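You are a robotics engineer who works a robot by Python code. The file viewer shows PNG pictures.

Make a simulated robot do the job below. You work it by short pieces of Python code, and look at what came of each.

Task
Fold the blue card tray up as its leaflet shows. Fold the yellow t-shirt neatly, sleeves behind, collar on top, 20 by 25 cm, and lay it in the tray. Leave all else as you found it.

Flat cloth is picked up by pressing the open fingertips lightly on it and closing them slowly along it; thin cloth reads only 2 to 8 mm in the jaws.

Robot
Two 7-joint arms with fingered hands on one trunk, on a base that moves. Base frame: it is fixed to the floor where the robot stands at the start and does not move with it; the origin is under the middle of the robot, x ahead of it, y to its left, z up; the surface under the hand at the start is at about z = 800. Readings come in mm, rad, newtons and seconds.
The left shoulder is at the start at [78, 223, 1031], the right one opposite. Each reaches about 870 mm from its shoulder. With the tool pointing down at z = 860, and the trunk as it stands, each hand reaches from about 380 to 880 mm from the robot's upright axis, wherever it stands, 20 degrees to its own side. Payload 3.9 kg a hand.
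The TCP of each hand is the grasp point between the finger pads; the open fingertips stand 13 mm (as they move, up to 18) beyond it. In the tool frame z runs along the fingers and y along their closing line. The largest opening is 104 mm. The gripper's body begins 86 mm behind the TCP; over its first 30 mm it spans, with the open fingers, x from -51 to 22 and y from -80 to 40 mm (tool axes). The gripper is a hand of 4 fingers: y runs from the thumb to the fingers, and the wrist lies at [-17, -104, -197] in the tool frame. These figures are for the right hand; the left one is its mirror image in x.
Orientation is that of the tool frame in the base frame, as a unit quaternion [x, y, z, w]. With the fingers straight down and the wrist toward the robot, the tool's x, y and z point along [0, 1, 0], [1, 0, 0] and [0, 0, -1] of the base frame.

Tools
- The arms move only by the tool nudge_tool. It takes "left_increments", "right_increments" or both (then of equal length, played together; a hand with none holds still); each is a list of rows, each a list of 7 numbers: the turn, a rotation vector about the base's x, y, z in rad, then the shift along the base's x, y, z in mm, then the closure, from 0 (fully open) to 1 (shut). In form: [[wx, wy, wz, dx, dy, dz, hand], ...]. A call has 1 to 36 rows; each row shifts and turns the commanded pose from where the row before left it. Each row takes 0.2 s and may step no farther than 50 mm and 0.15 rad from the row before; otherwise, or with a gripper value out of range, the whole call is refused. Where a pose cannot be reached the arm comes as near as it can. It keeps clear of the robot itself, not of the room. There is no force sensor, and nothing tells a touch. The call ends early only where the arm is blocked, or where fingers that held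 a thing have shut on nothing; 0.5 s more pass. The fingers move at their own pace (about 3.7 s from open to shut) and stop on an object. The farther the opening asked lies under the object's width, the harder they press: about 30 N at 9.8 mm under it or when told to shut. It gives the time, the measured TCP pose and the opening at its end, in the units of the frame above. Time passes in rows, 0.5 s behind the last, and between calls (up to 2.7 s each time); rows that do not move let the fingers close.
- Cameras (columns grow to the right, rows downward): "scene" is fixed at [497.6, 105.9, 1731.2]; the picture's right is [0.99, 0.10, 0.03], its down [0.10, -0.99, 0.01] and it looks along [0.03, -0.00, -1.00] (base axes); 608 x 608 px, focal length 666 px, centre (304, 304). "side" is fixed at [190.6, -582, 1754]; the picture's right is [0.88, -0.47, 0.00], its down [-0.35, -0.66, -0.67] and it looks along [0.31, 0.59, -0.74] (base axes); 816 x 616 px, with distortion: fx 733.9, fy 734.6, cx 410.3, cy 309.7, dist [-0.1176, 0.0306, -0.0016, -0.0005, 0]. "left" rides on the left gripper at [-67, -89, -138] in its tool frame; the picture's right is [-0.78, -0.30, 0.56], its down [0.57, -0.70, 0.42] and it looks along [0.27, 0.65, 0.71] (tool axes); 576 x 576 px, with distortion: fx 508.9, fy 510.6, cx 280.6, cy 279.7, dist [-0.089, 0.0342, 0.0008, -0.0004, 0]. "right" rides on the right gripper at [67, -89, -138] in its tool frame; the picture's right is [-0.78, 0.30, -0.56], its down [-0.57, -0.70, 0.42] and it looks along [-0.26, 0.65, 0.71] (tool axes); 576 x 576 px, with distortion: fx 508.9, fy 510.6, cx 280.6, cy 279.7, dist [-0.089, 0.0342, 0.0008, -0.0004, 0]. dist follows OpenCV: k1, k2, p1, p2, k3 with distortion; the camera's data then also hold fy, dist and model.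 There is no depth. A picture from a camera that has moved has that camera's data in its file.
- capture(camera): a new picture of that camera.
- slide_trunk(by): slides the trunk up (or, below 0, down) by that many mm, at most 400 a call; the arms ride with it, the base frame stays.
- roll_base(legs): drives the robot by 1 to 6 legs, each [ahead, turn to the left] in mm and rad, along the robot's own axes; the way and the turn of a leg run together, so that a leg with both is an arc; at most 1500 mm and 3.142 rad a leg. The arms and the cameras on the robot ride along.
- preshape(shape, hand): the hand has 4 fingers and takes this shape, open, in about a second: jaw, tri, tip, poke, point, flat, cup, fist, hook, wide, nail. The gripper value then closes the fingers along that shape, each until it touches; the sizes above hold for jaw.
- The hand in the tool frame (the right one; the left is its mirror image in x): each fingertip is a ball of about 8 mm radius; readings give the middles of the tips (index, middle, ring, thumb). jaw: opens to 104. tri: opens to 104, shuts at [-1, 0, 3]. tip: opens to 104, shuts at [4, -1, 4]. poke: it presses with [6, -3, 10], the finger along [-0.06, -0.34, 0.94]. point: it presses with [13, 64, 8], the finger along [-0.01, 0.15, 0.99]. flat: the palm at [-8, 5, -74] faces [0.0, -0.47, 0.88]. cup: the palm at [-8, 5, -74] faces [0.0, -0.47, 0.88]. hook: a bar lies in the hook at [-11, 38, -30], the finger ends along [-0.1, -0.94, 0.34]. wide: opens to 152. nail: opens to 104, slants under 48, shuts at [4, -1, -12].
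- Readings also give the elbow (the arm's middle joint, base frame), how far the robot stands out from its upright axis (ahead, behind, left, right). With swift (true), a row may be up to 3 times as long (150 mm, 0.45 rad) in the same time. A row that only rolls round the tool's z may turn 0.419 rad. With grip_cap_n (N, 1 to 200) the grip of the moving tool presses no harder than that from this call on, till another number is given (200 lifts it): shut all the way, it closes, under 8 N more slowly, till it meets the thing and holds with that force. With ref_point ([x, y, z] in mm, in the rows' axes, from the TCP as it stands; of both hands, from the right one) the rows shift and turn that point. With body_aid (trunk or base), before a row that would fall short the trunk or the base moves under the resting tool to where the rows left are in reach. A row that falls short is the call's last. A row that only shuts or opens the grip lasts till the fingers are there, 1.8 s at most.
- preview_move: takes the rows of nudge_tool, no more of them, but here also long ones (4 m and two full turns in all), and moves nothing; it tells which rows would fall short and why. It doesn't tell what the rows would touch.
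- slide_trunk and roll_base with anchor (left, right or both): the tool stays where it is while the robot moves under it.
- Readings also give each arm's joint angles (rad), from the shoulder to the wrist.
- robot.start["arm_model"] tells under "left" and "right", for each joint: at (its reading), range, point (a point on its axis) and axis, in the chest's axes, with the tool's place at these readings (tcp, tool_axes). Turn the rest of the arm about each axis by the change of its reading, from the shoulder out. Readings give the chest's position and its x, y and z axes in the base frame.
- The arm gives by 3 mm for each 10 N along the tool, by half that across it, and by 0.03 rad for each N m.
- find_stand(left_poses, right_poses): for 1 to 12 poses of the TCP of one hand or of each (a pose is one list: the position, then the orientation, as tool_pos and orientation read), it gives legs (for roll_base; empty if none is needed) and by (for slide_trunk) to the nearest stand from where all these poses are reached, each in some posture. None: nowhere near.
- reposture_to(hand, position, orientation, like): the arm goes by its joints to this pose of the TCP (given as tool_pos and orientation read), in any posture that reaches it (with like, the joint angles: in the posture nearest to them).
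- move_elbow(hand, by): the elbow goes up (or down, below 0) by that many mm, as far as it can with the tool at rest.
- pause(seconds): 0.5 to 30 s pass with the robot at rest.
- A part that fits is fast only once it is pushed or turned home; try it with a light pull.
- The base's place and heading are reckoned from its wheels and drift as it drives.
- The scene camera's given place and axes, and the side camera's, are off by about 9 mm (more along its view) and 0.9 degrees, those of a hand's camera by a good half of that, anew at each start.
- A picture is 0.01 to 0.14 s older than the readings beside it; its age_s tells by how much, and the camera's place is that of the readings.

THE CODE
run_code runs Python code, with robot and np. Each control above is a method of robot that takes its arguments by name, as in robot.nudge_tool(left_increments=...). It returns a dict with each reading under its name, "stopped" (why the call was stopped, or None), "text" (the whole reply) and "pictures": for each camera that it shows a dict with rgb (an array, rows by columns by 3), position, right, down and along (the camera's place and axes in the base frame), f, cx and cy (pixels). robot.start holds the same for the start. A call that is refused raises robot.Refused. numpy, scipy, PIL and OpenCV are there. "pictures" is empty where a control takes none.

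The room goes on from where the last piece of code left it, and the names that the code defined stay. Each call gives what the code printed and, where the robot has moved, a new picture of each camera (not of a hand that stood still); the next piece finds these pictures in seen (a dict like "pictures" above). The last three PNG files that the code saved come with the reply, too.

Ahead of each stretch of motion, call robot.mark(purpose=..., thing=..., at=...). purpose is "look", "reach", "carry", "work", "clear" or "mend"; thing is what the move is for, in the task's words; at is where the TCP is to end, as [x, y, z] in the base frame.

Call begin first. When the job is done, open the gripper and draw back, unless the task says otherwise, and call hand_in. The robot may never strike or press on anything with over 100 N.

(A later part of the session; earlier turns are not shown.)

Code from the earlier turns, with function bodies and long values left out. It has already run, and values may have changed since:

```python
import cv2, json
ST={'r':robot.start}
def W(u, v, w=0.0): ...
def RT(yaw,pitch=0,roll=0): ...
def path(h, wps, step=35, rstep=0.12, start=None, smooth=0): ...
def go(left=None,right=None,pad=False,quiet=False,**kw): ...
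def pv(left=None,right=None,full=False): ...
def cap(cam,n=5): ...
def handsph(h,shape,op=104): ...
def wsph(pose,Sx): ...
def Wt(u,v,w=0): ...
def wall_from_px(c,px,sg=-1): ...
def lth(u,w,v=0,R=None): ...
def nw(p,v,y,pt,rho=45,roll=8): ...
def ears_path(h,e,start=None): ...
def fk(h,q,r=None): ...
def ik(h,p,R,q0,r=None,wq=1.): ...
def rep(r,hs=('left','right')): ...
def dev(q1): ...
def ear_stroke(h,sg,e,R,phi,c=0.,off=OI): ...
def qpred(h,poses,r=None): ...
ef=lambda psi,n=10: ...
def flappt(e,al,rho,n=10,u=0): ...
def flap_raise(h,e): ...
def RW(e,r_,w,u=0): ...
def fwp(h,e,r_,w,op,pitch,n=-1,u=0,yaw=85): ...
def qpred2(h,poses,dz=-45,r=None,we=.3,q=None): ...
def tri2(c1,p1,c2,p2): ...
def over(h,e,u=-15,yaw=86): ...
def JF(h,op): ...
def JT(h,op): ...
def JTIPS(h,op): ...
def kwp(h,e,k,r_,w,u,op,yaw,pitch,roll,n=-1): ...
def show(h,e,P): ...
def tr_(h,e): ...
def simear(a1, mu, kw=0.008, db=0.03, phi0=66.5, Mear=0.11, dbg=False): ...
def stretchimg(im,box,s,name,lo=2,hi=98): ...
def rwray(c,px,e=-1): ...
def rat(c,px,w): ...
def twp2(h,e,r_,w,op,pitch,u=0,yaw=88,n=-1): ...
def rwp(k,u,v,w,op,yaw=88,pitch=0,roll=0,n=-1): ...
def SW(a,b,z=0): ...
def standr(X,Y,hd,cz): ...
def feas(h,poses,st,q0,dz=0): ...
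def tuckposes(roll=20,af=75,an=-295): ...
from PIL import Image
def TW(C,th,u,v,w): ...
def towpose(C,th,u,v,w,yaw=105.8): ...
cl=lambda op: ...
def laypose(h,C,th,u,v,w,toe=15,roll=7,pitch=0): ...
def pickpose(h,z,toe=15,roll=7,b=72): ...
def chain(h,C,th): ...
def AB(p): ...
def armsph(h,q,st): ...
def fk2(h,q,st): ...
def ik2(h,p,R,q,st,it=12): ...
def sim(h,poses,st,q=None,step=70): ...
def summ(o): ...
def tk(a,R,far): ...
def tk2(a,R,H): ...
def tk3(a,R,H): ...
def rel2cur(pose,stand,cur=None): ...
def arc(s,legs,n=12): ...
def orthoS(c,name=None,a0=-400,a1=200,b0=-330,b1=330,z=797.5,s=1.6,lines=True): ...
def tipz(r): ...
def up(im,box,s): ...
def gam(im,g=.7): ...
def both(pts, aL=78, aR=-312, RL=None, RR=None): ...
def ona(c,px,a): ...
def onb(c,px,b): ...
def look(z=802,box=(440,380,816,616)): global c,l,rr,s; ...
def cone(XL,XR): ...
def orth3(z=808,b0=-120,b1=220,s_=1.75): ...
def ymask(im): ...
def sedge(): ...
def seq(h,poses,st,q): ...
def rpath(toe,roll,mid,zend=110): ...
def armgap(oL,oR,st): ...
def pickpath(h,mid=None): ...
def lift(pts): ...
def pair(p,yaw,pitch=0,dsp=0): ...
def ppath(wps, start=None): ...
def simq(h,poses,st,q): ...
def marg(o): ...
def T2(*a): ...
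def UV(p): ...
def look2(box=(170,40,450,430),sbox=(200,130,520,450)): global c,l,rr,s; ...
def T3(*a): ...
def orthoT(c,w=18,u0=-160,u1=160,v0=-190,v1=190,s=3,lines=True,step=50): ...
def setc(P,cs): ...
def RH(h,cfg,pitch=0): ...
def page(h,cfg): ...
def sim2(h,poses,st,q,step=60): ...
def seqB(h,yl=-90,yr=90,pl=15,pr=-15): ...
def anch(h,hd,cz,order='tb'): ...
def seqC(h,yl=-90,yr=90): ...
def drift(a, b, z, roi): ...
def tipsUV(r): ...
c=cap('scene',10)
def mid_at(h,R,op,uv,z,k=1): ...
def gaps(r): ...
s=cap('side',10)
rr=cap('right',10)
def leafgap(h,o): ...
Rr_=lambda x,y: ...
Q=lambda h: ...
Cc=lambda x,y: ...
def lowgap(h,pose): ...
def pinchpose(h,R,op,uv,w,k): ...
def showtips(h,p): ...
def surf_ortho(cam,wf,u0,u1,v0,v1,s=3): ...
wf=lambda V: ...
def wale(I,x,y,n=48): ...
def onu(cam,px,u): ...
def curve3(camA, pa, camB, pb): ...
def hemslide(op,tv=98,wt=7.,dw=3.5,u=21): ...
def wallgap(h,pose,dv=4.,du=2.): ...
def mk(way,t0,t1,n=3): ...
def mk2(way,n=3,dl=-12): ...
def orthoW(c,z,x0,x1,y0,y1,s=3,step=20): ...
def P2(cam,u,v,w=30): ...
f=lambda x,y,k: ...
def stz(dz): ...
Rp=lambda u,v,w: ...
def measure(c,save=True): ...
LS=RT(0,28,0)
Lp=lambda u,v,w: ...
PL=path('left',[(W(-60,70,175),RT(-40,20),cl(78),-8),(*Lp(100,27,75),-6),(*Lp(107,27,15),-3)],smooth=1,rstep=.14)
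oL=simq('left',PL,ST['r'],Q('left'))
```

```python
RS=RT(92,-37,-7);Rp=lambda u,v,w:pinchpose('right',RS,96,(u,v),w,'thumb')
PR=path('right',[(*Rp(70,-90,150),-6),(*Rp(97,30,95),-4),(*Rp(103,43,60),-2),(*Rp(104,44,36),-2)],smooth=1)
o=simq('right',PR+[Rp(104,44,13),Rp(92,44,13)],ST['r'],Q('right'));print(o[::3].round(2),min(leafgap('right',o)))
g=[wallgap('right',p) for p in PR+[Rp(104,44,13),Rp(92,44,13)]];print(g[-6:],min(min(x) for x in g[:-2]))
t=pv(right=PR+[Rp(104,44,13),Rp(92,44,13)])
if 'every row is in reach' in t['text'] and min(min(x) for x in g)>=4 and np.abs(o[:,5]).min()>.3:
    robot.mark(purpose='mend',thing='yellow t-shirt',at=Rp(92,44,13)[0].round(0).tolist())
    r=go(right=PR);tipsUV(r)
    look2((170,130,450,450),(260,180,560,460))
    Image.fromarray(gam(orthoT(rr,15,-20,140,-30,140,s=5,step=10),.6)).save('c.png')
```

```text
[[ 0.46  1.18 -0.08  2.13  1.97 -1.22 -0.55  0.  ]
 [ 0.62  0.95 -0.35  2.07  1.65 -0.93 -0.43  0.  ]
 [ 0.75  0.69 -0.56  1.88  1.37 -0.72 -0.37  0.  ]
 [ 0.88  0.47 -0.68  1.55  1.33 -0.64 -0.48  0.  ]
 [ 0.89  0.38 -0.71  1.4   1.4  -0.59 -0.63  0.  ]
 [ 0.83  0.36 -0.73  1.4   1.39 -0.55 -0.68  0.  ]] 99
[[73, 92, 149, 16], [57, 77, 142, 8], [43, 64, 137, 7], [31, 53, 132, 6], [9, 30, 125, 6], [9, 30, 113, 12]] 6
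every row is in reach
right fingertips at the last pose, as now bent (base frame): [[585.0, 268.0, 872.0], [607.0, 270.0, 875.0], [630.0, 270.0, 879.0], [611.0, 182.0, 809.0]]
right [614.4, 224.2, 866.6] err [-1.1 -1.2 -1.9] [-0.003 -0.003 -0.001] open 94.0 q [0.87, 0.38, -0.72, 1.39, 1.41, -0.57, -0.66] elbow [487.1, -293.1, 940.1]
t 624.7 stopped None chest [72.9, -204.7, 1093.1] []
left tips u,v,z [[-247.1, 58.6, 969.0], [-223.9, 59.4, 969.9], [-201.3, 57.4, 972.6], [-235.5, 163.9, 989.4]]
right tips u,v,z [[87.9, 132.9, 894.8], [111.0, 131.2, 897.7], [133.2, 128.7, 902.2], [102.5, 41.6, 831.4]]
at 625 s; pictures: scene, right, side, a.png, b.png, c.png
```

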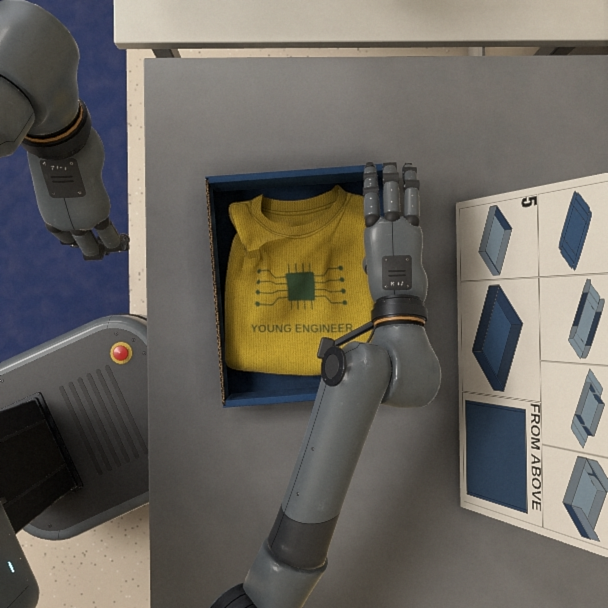

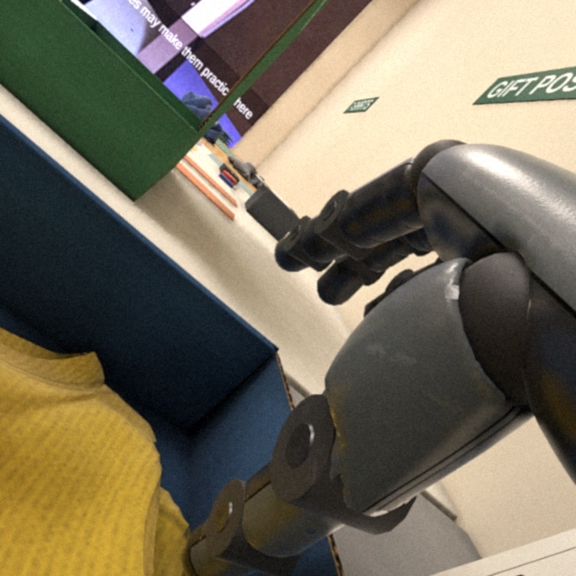

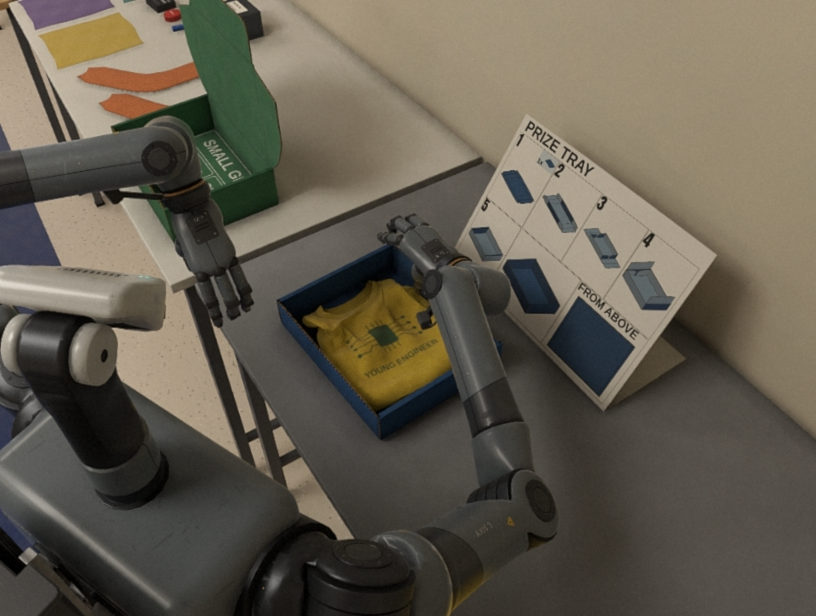

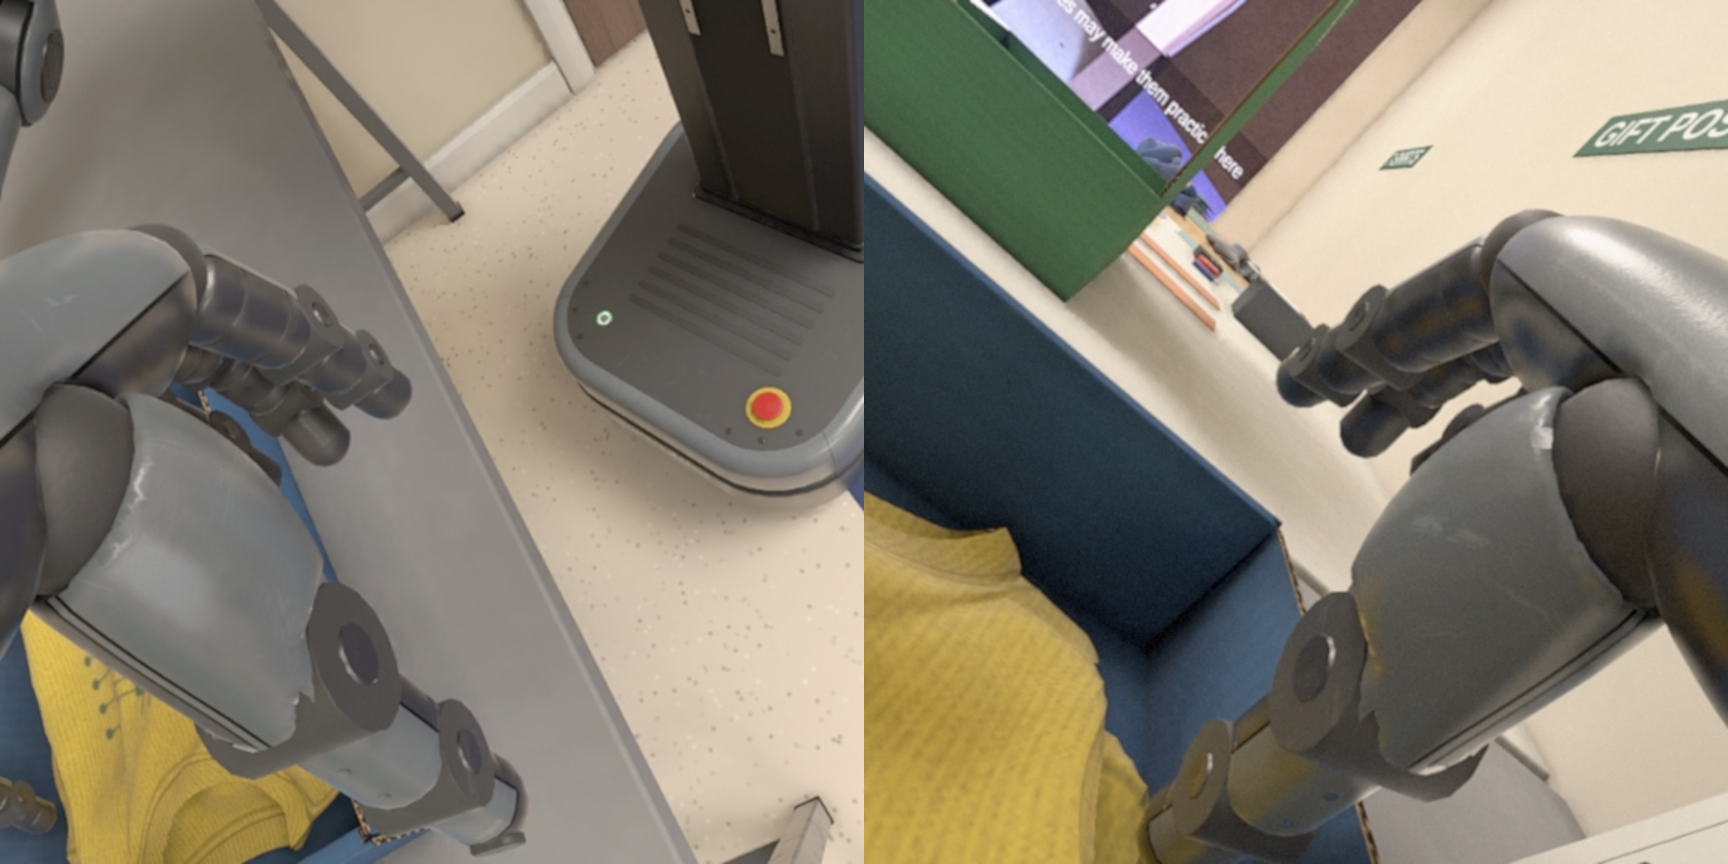

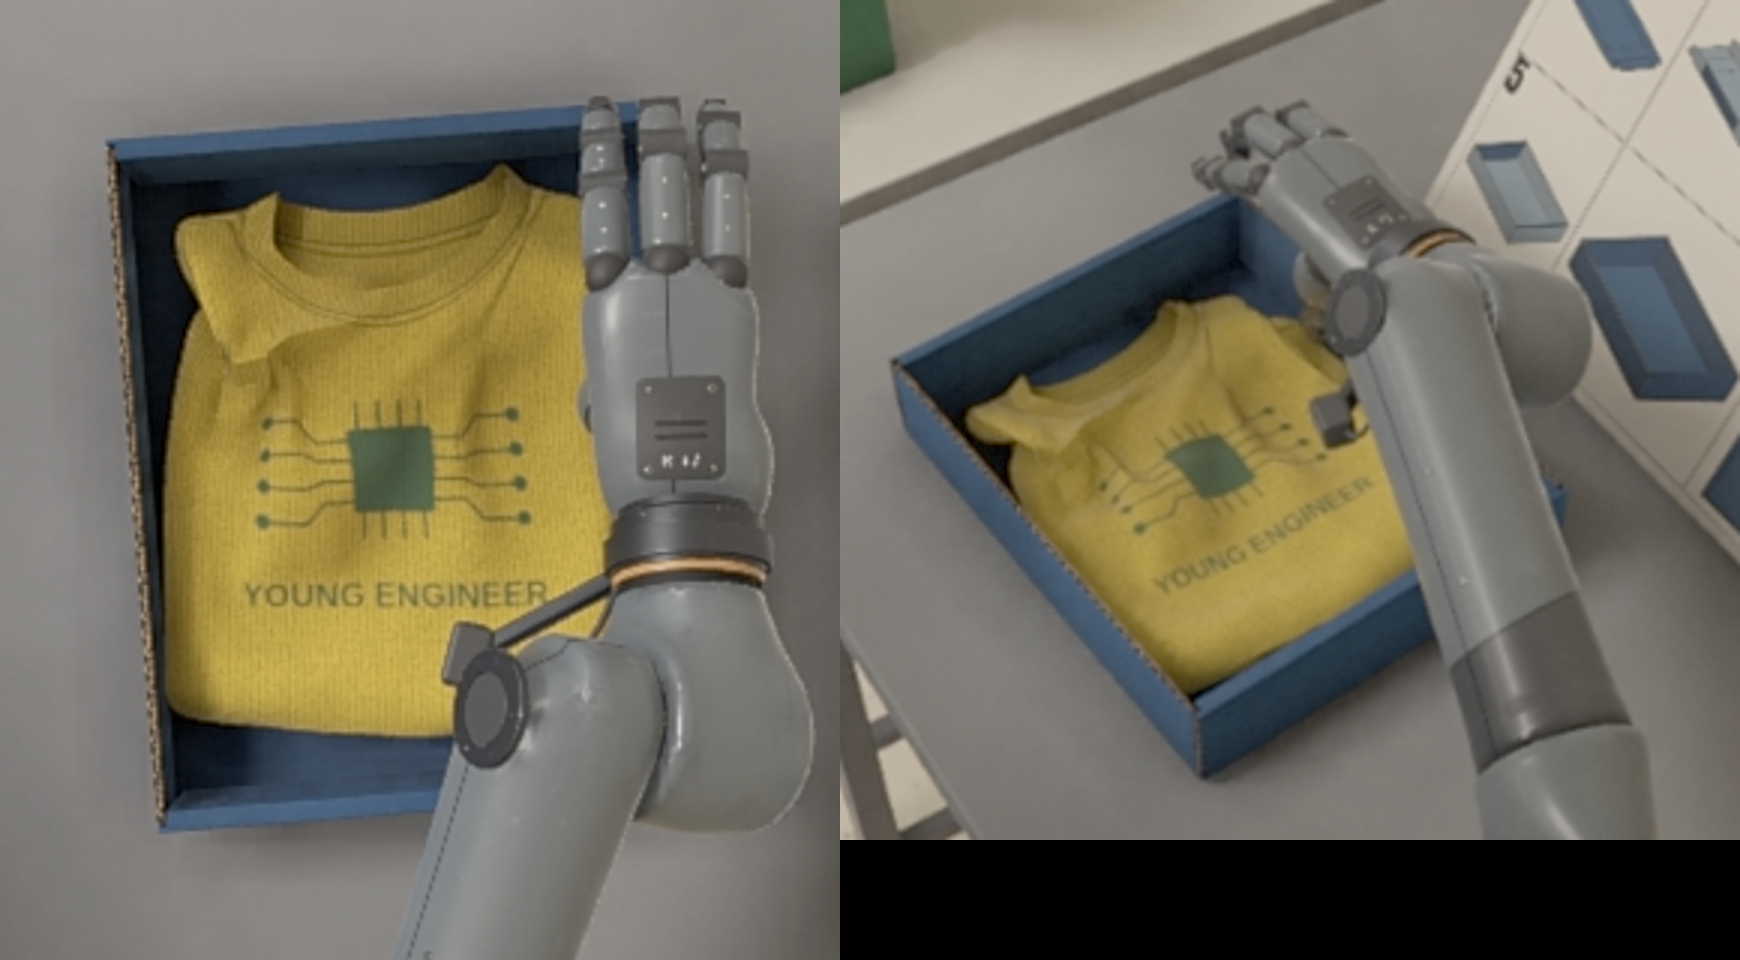

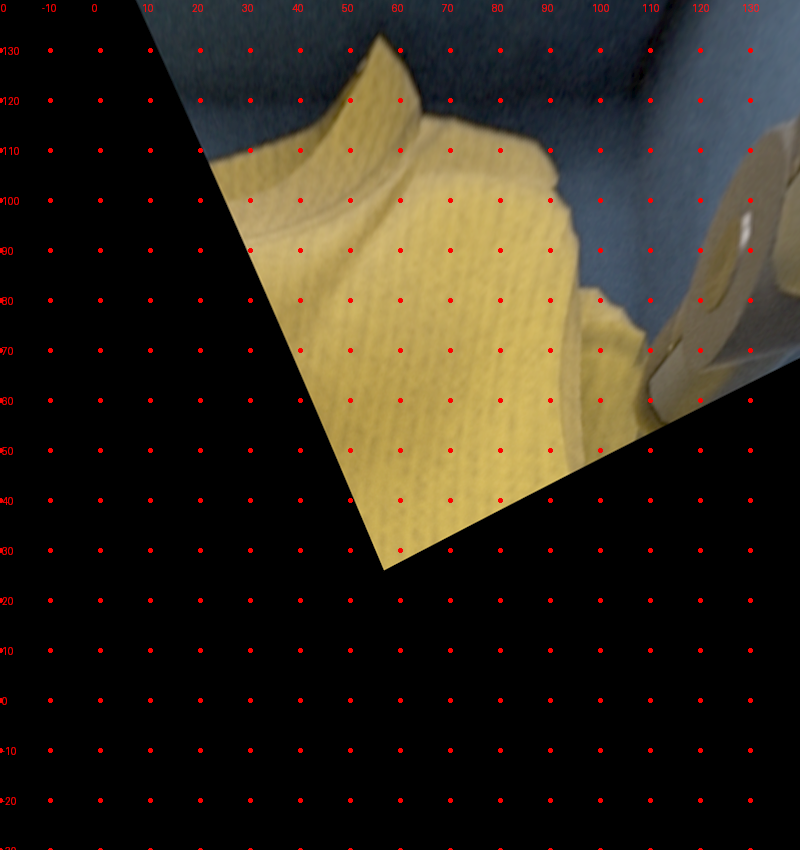

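```python
PR=path('right',[(*Rp(105,44,21),-2),(*Rp(105,44,14.5),-2),(*Rp(91,44,14.5),-4)])
r=go(right=PR);tipsUV(r)
look2((170,130,450,450),(260,180,560,460))
Image.fromarray(gam(orthoT(rr,15,-20,140,-30,140,s=5,step=10),.6)).save('c.png')
```

```text
right [602.6, 223.2, 847.7] err [ 0.  -0.5  0.7] [-0.005 -0.005 -0.001] open 93.6 q [0.85, 0.39, -0.76, 1.41, 1.39, -0.53, -0.65] elbow [482.9, -298.1, 931.8]
t 626.8 stopped None chest [72.9, -205.0, 1092.0] []
left tips u,v,z [[-247.3, 58.6, 968.9], [-224.1, 59.4, 969.9], [-201.5, 57.4, 972.7], [-235.7, 163.9, 989.4]]
right tips u,v,z [[76.0, 133.5, 875.8], [99.2, 131.8, 878.7], [121.4, 129.3, 883.3], [92.0, 41.5, 813.0]]
at 627 s; pictures: scene, right, side, a.png, b.png, c.png
```

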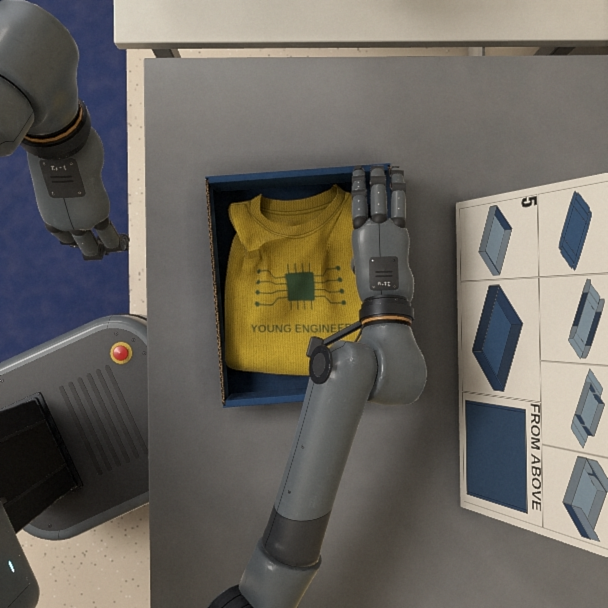

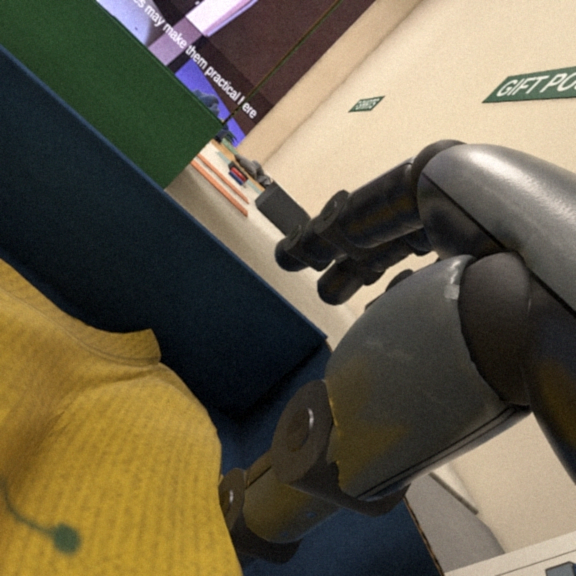

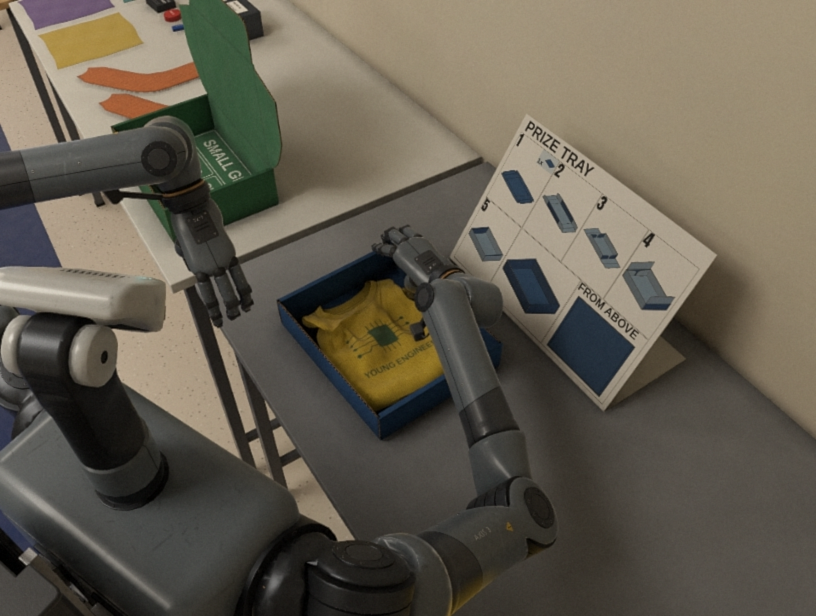

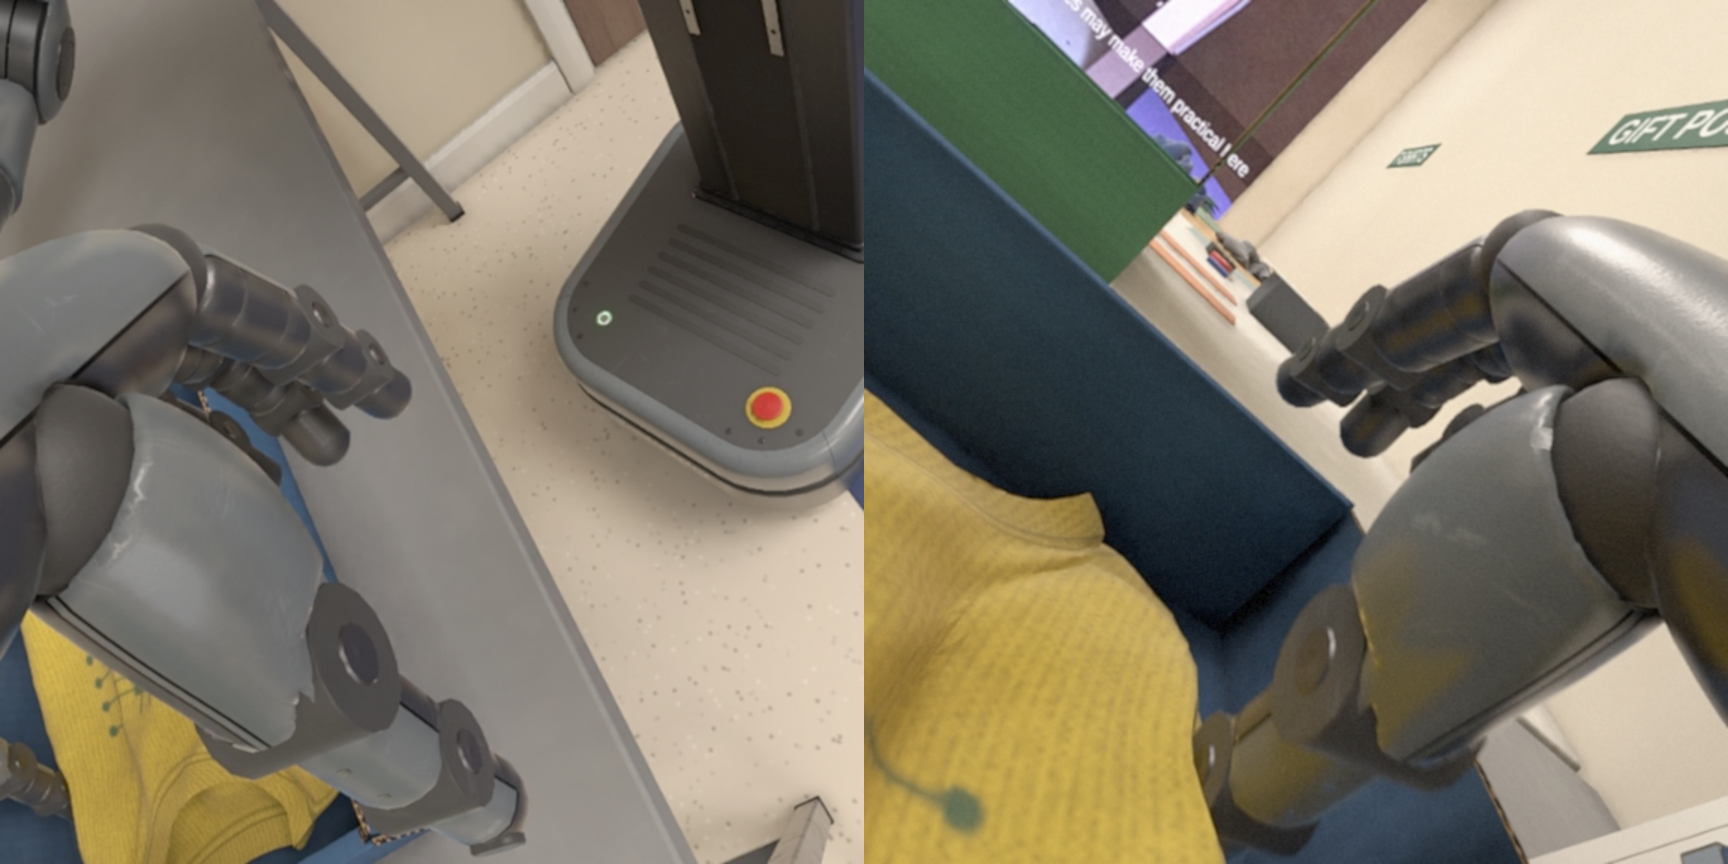

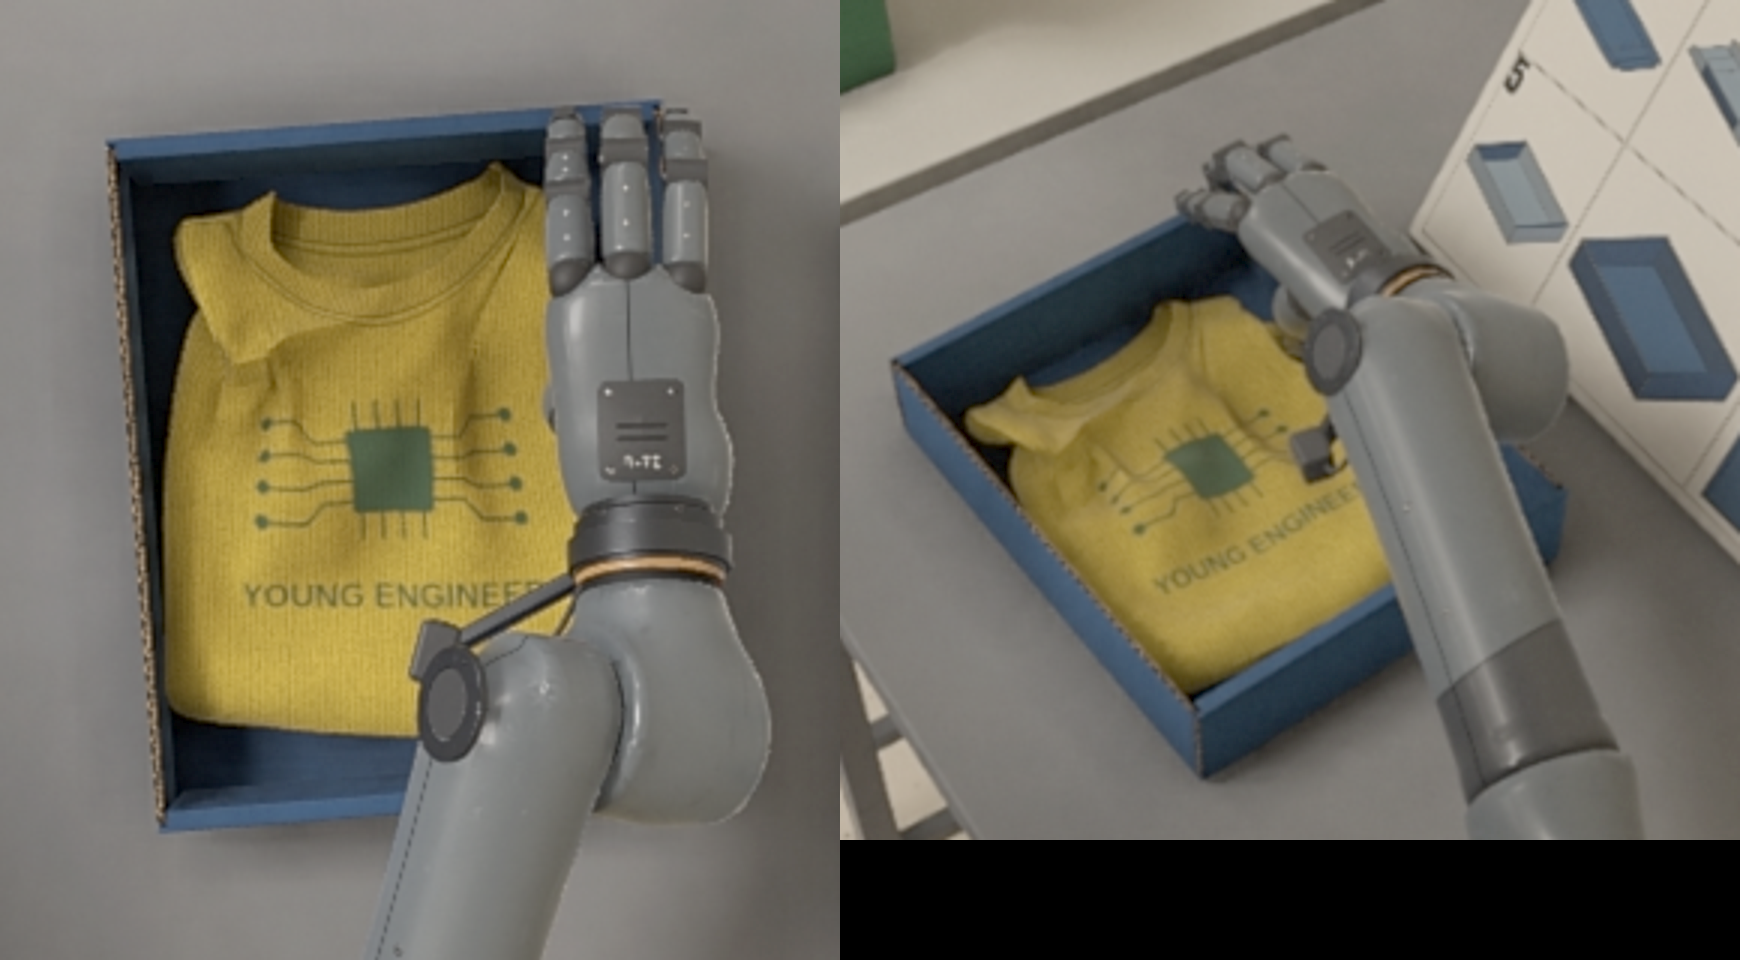

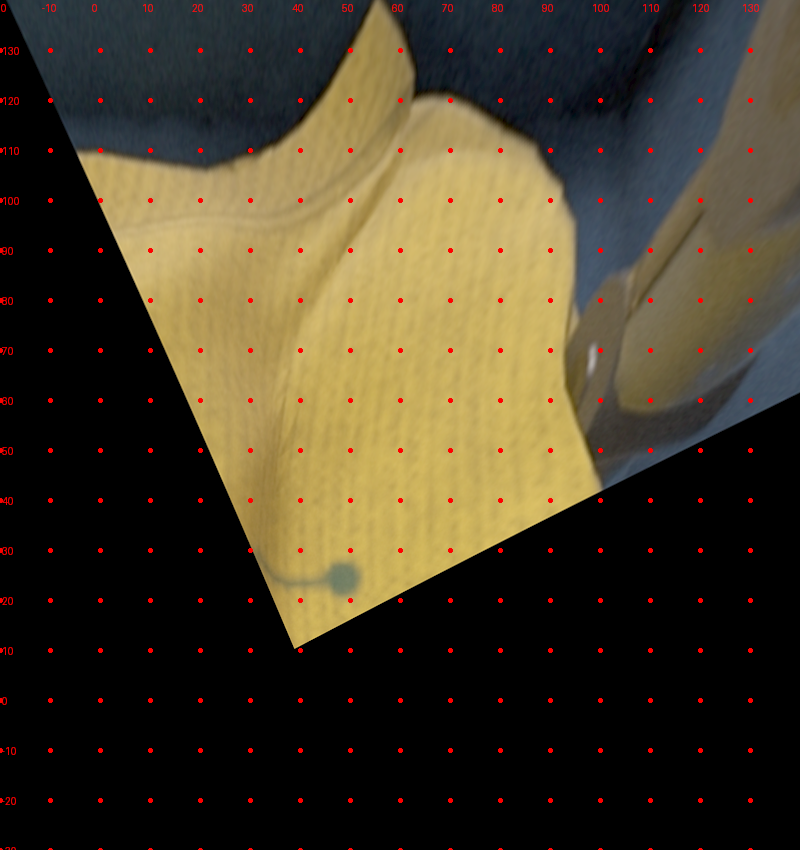

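```python
PR=path('right',[(*Rp(91.5,44,22),-1),(*Rp(100,44,34),-2),(*Rp(100,40,75),-2),(*Rp(90,0,125),-2),(W(20,-290,200),RT(100,-15),cl(96),-8)])
g=[min(wallgap('right',p)) for p in PR];o=simq('right',PR,ST['r'],Q('right'));print(g,min(leafgap('right',o)),o[-1].round(2))
t=pv(right=PR)
if 'every row is in reach' in t['text'] and min(g)>=5:
    robot.mark(purpose='clear',thing='yellow t-shirt',at=PR[-1][0].round(0).tolist())
    r=go(right=PR)
    l=cap('left');rr=cap('right');s=cap('side');c=cap('scene')
    measure(c)
    Image.fromarray(gam(up(rr['rgb'],(10,120,370,480),3.2),.8)).save('b.png')
    Image.fromarray(np.hstack([gam(orthoT(k_,30,-130,120,-140,140,s=2.6,step=20),g) for k_,g in ((c,.8),(s,.6),(rr,.8))])).save('c.png')
```

```text
[17, 14, 10, 10, 14, 37, 61, 71, 81, 77, 86, 110, 136, 144, 160] 113 [ 0.36  1.23  0.07  2.12  2.06 -1.34 -0.6   0.  ]
every row is in reach
right fingertips at the last pose, as now bent (base frame): [[554.0, -110.0, 1007.0], [576.0, -104.0, 1007.0], [599.0, -97.0, 1009.0], [599.0, -211.0, 980.0]]
right [581.8, -158.4, 996.4] err [-1.   0.1 -1. ] [-0.002 -0.     0.003] open 93.8 q [0.36, 1.29, 0.05, 2.12, 2.1, -1.31, -0.62] elbow [448.8, -563.9, 1033.1]
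t 633.3 stopped None chest [73.3, -204.3, 1092.0] []
10 rect [215.6 261.6] 3.0 fill 0.879 bbox 221 260
20 rect [213.3 258.9] 3.0 fill 0.879 bbox 219 257
widths [(-100, 213), (-75, 212), (-50, 211), (-25, 211), (0, 211), (25, 207), (50, 202), (75, 187), (100, 187)]
at 633 s; pictures: scene, right, side, a.png, b.png, c.png
```

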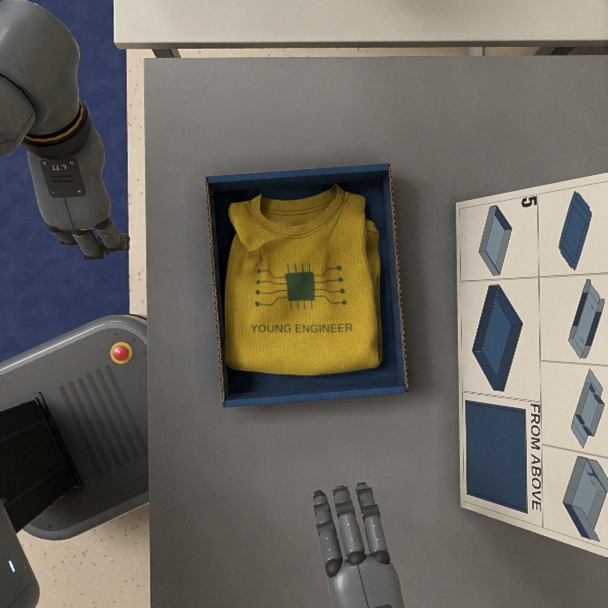

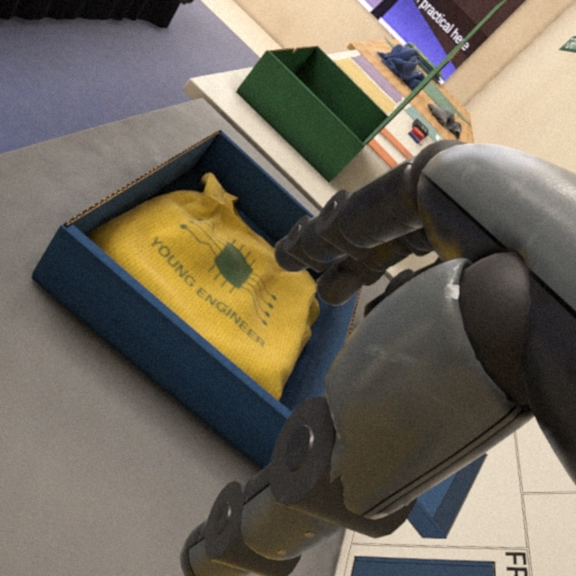

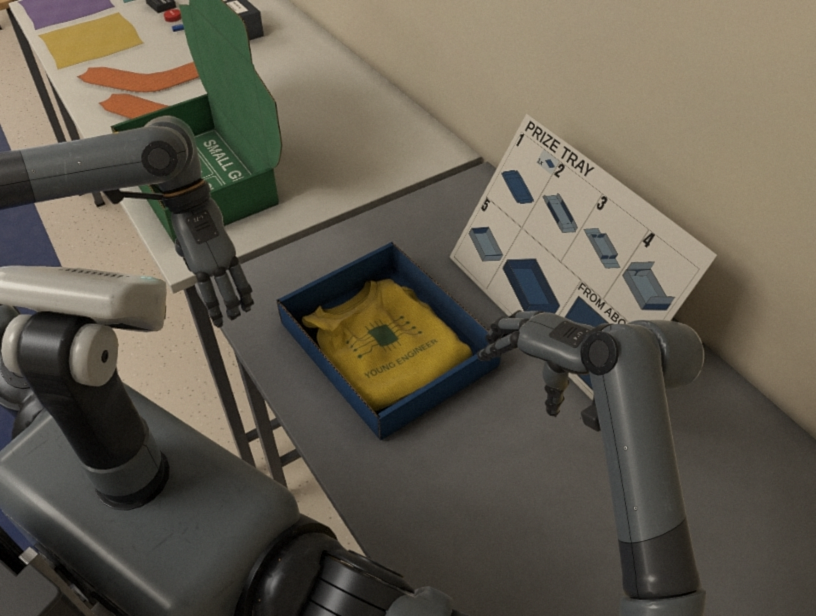

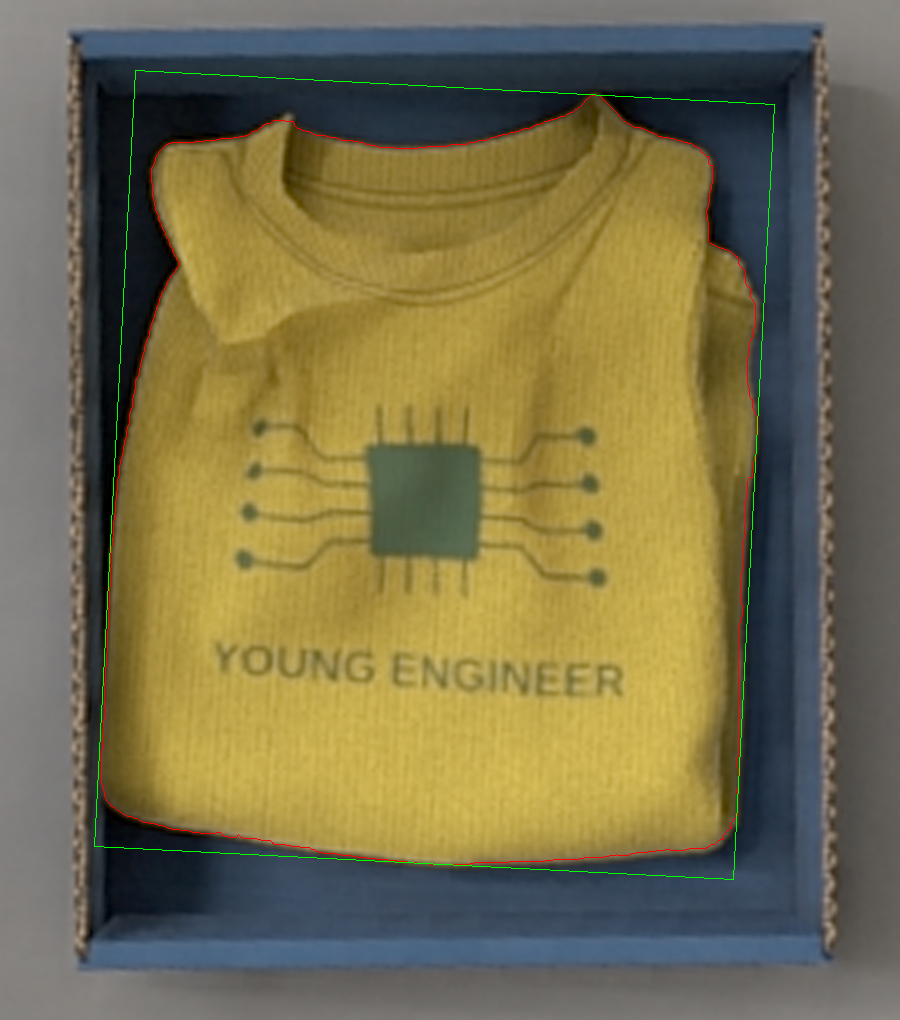

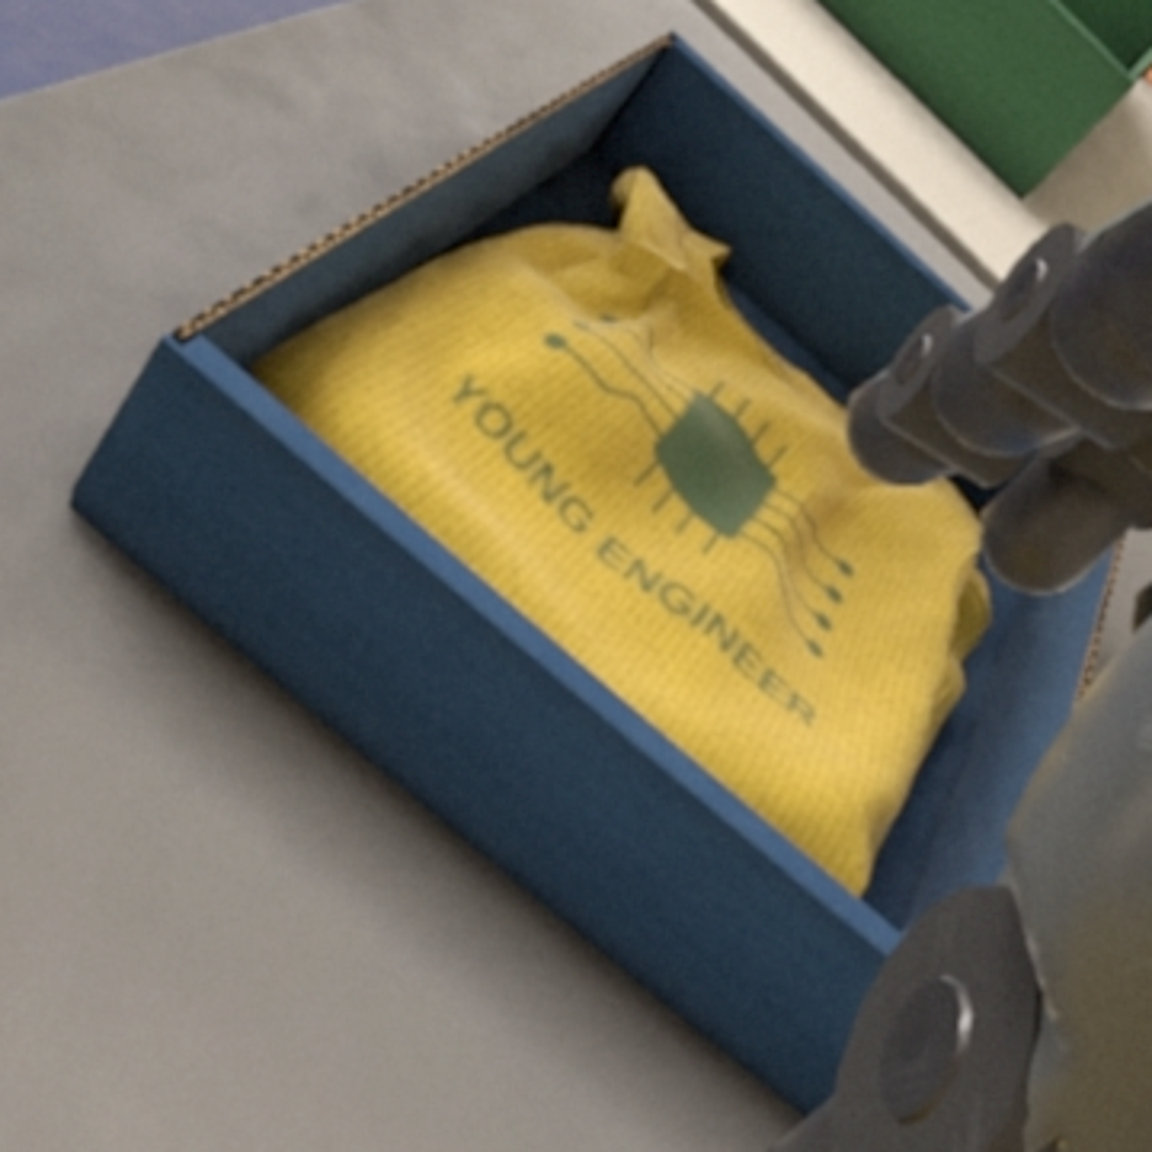

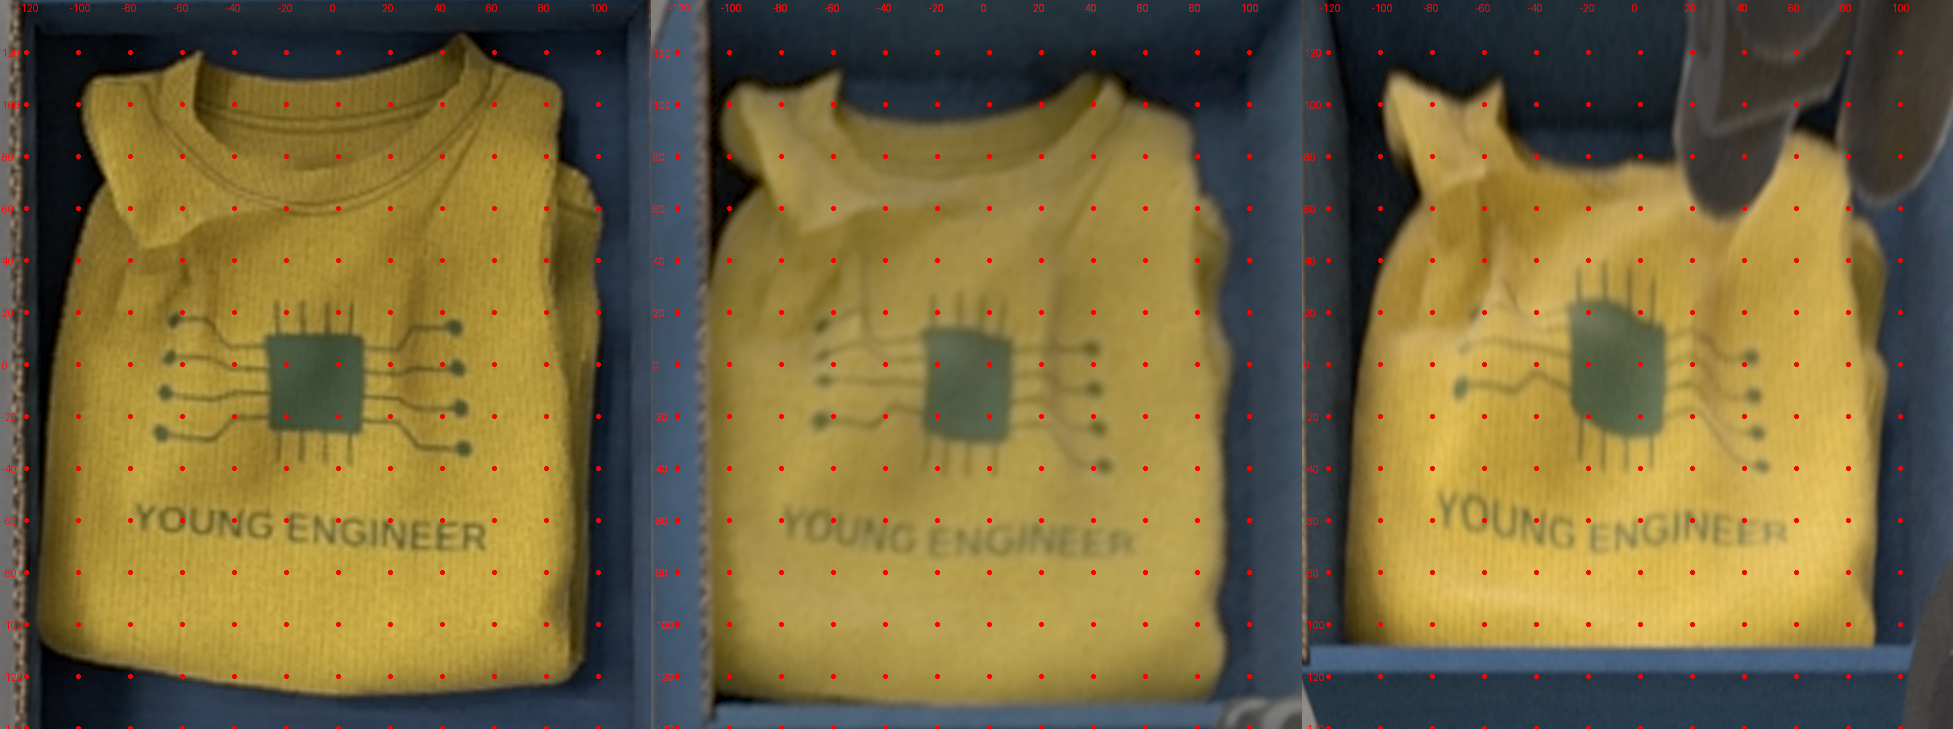

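```python
Image.fromarray(np.hstack([robot.start['pictures']['scene']['rgb'],c['rgb']])).save('a.png')
Image.fromarray(np.hstack([robot.start['pictures']['side']['rgb'],s['rgb']])).save('b.png')
print(r['left_opening'],r['right_opening'])
```

```text
90.9 93.8
at 633 s; pictures: a.png, b.png
```

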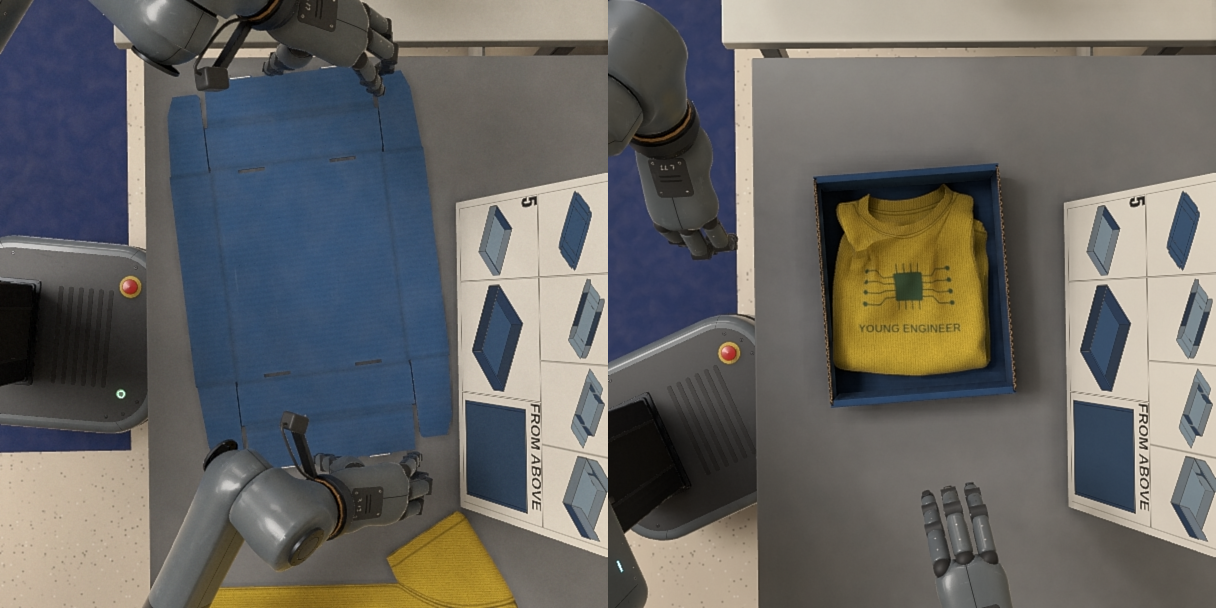

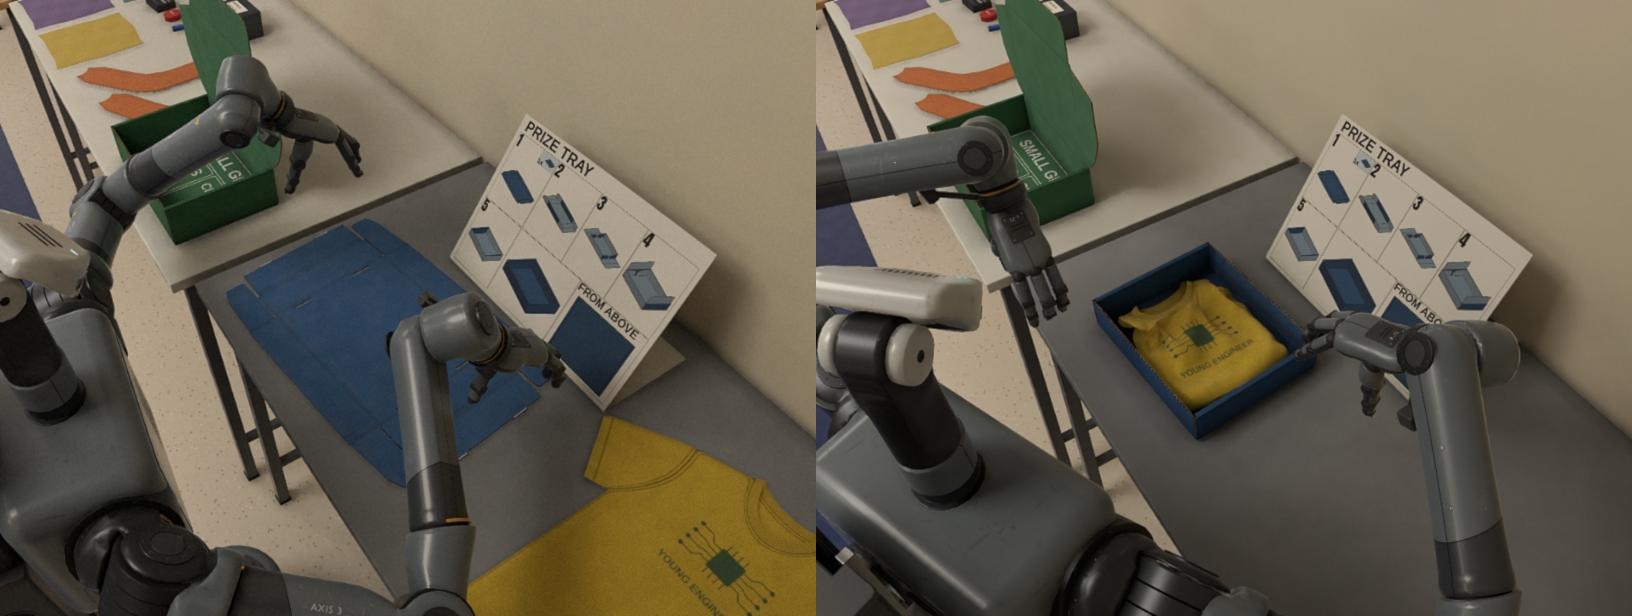

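Request:
hand_in()

```text
Handed in.
```

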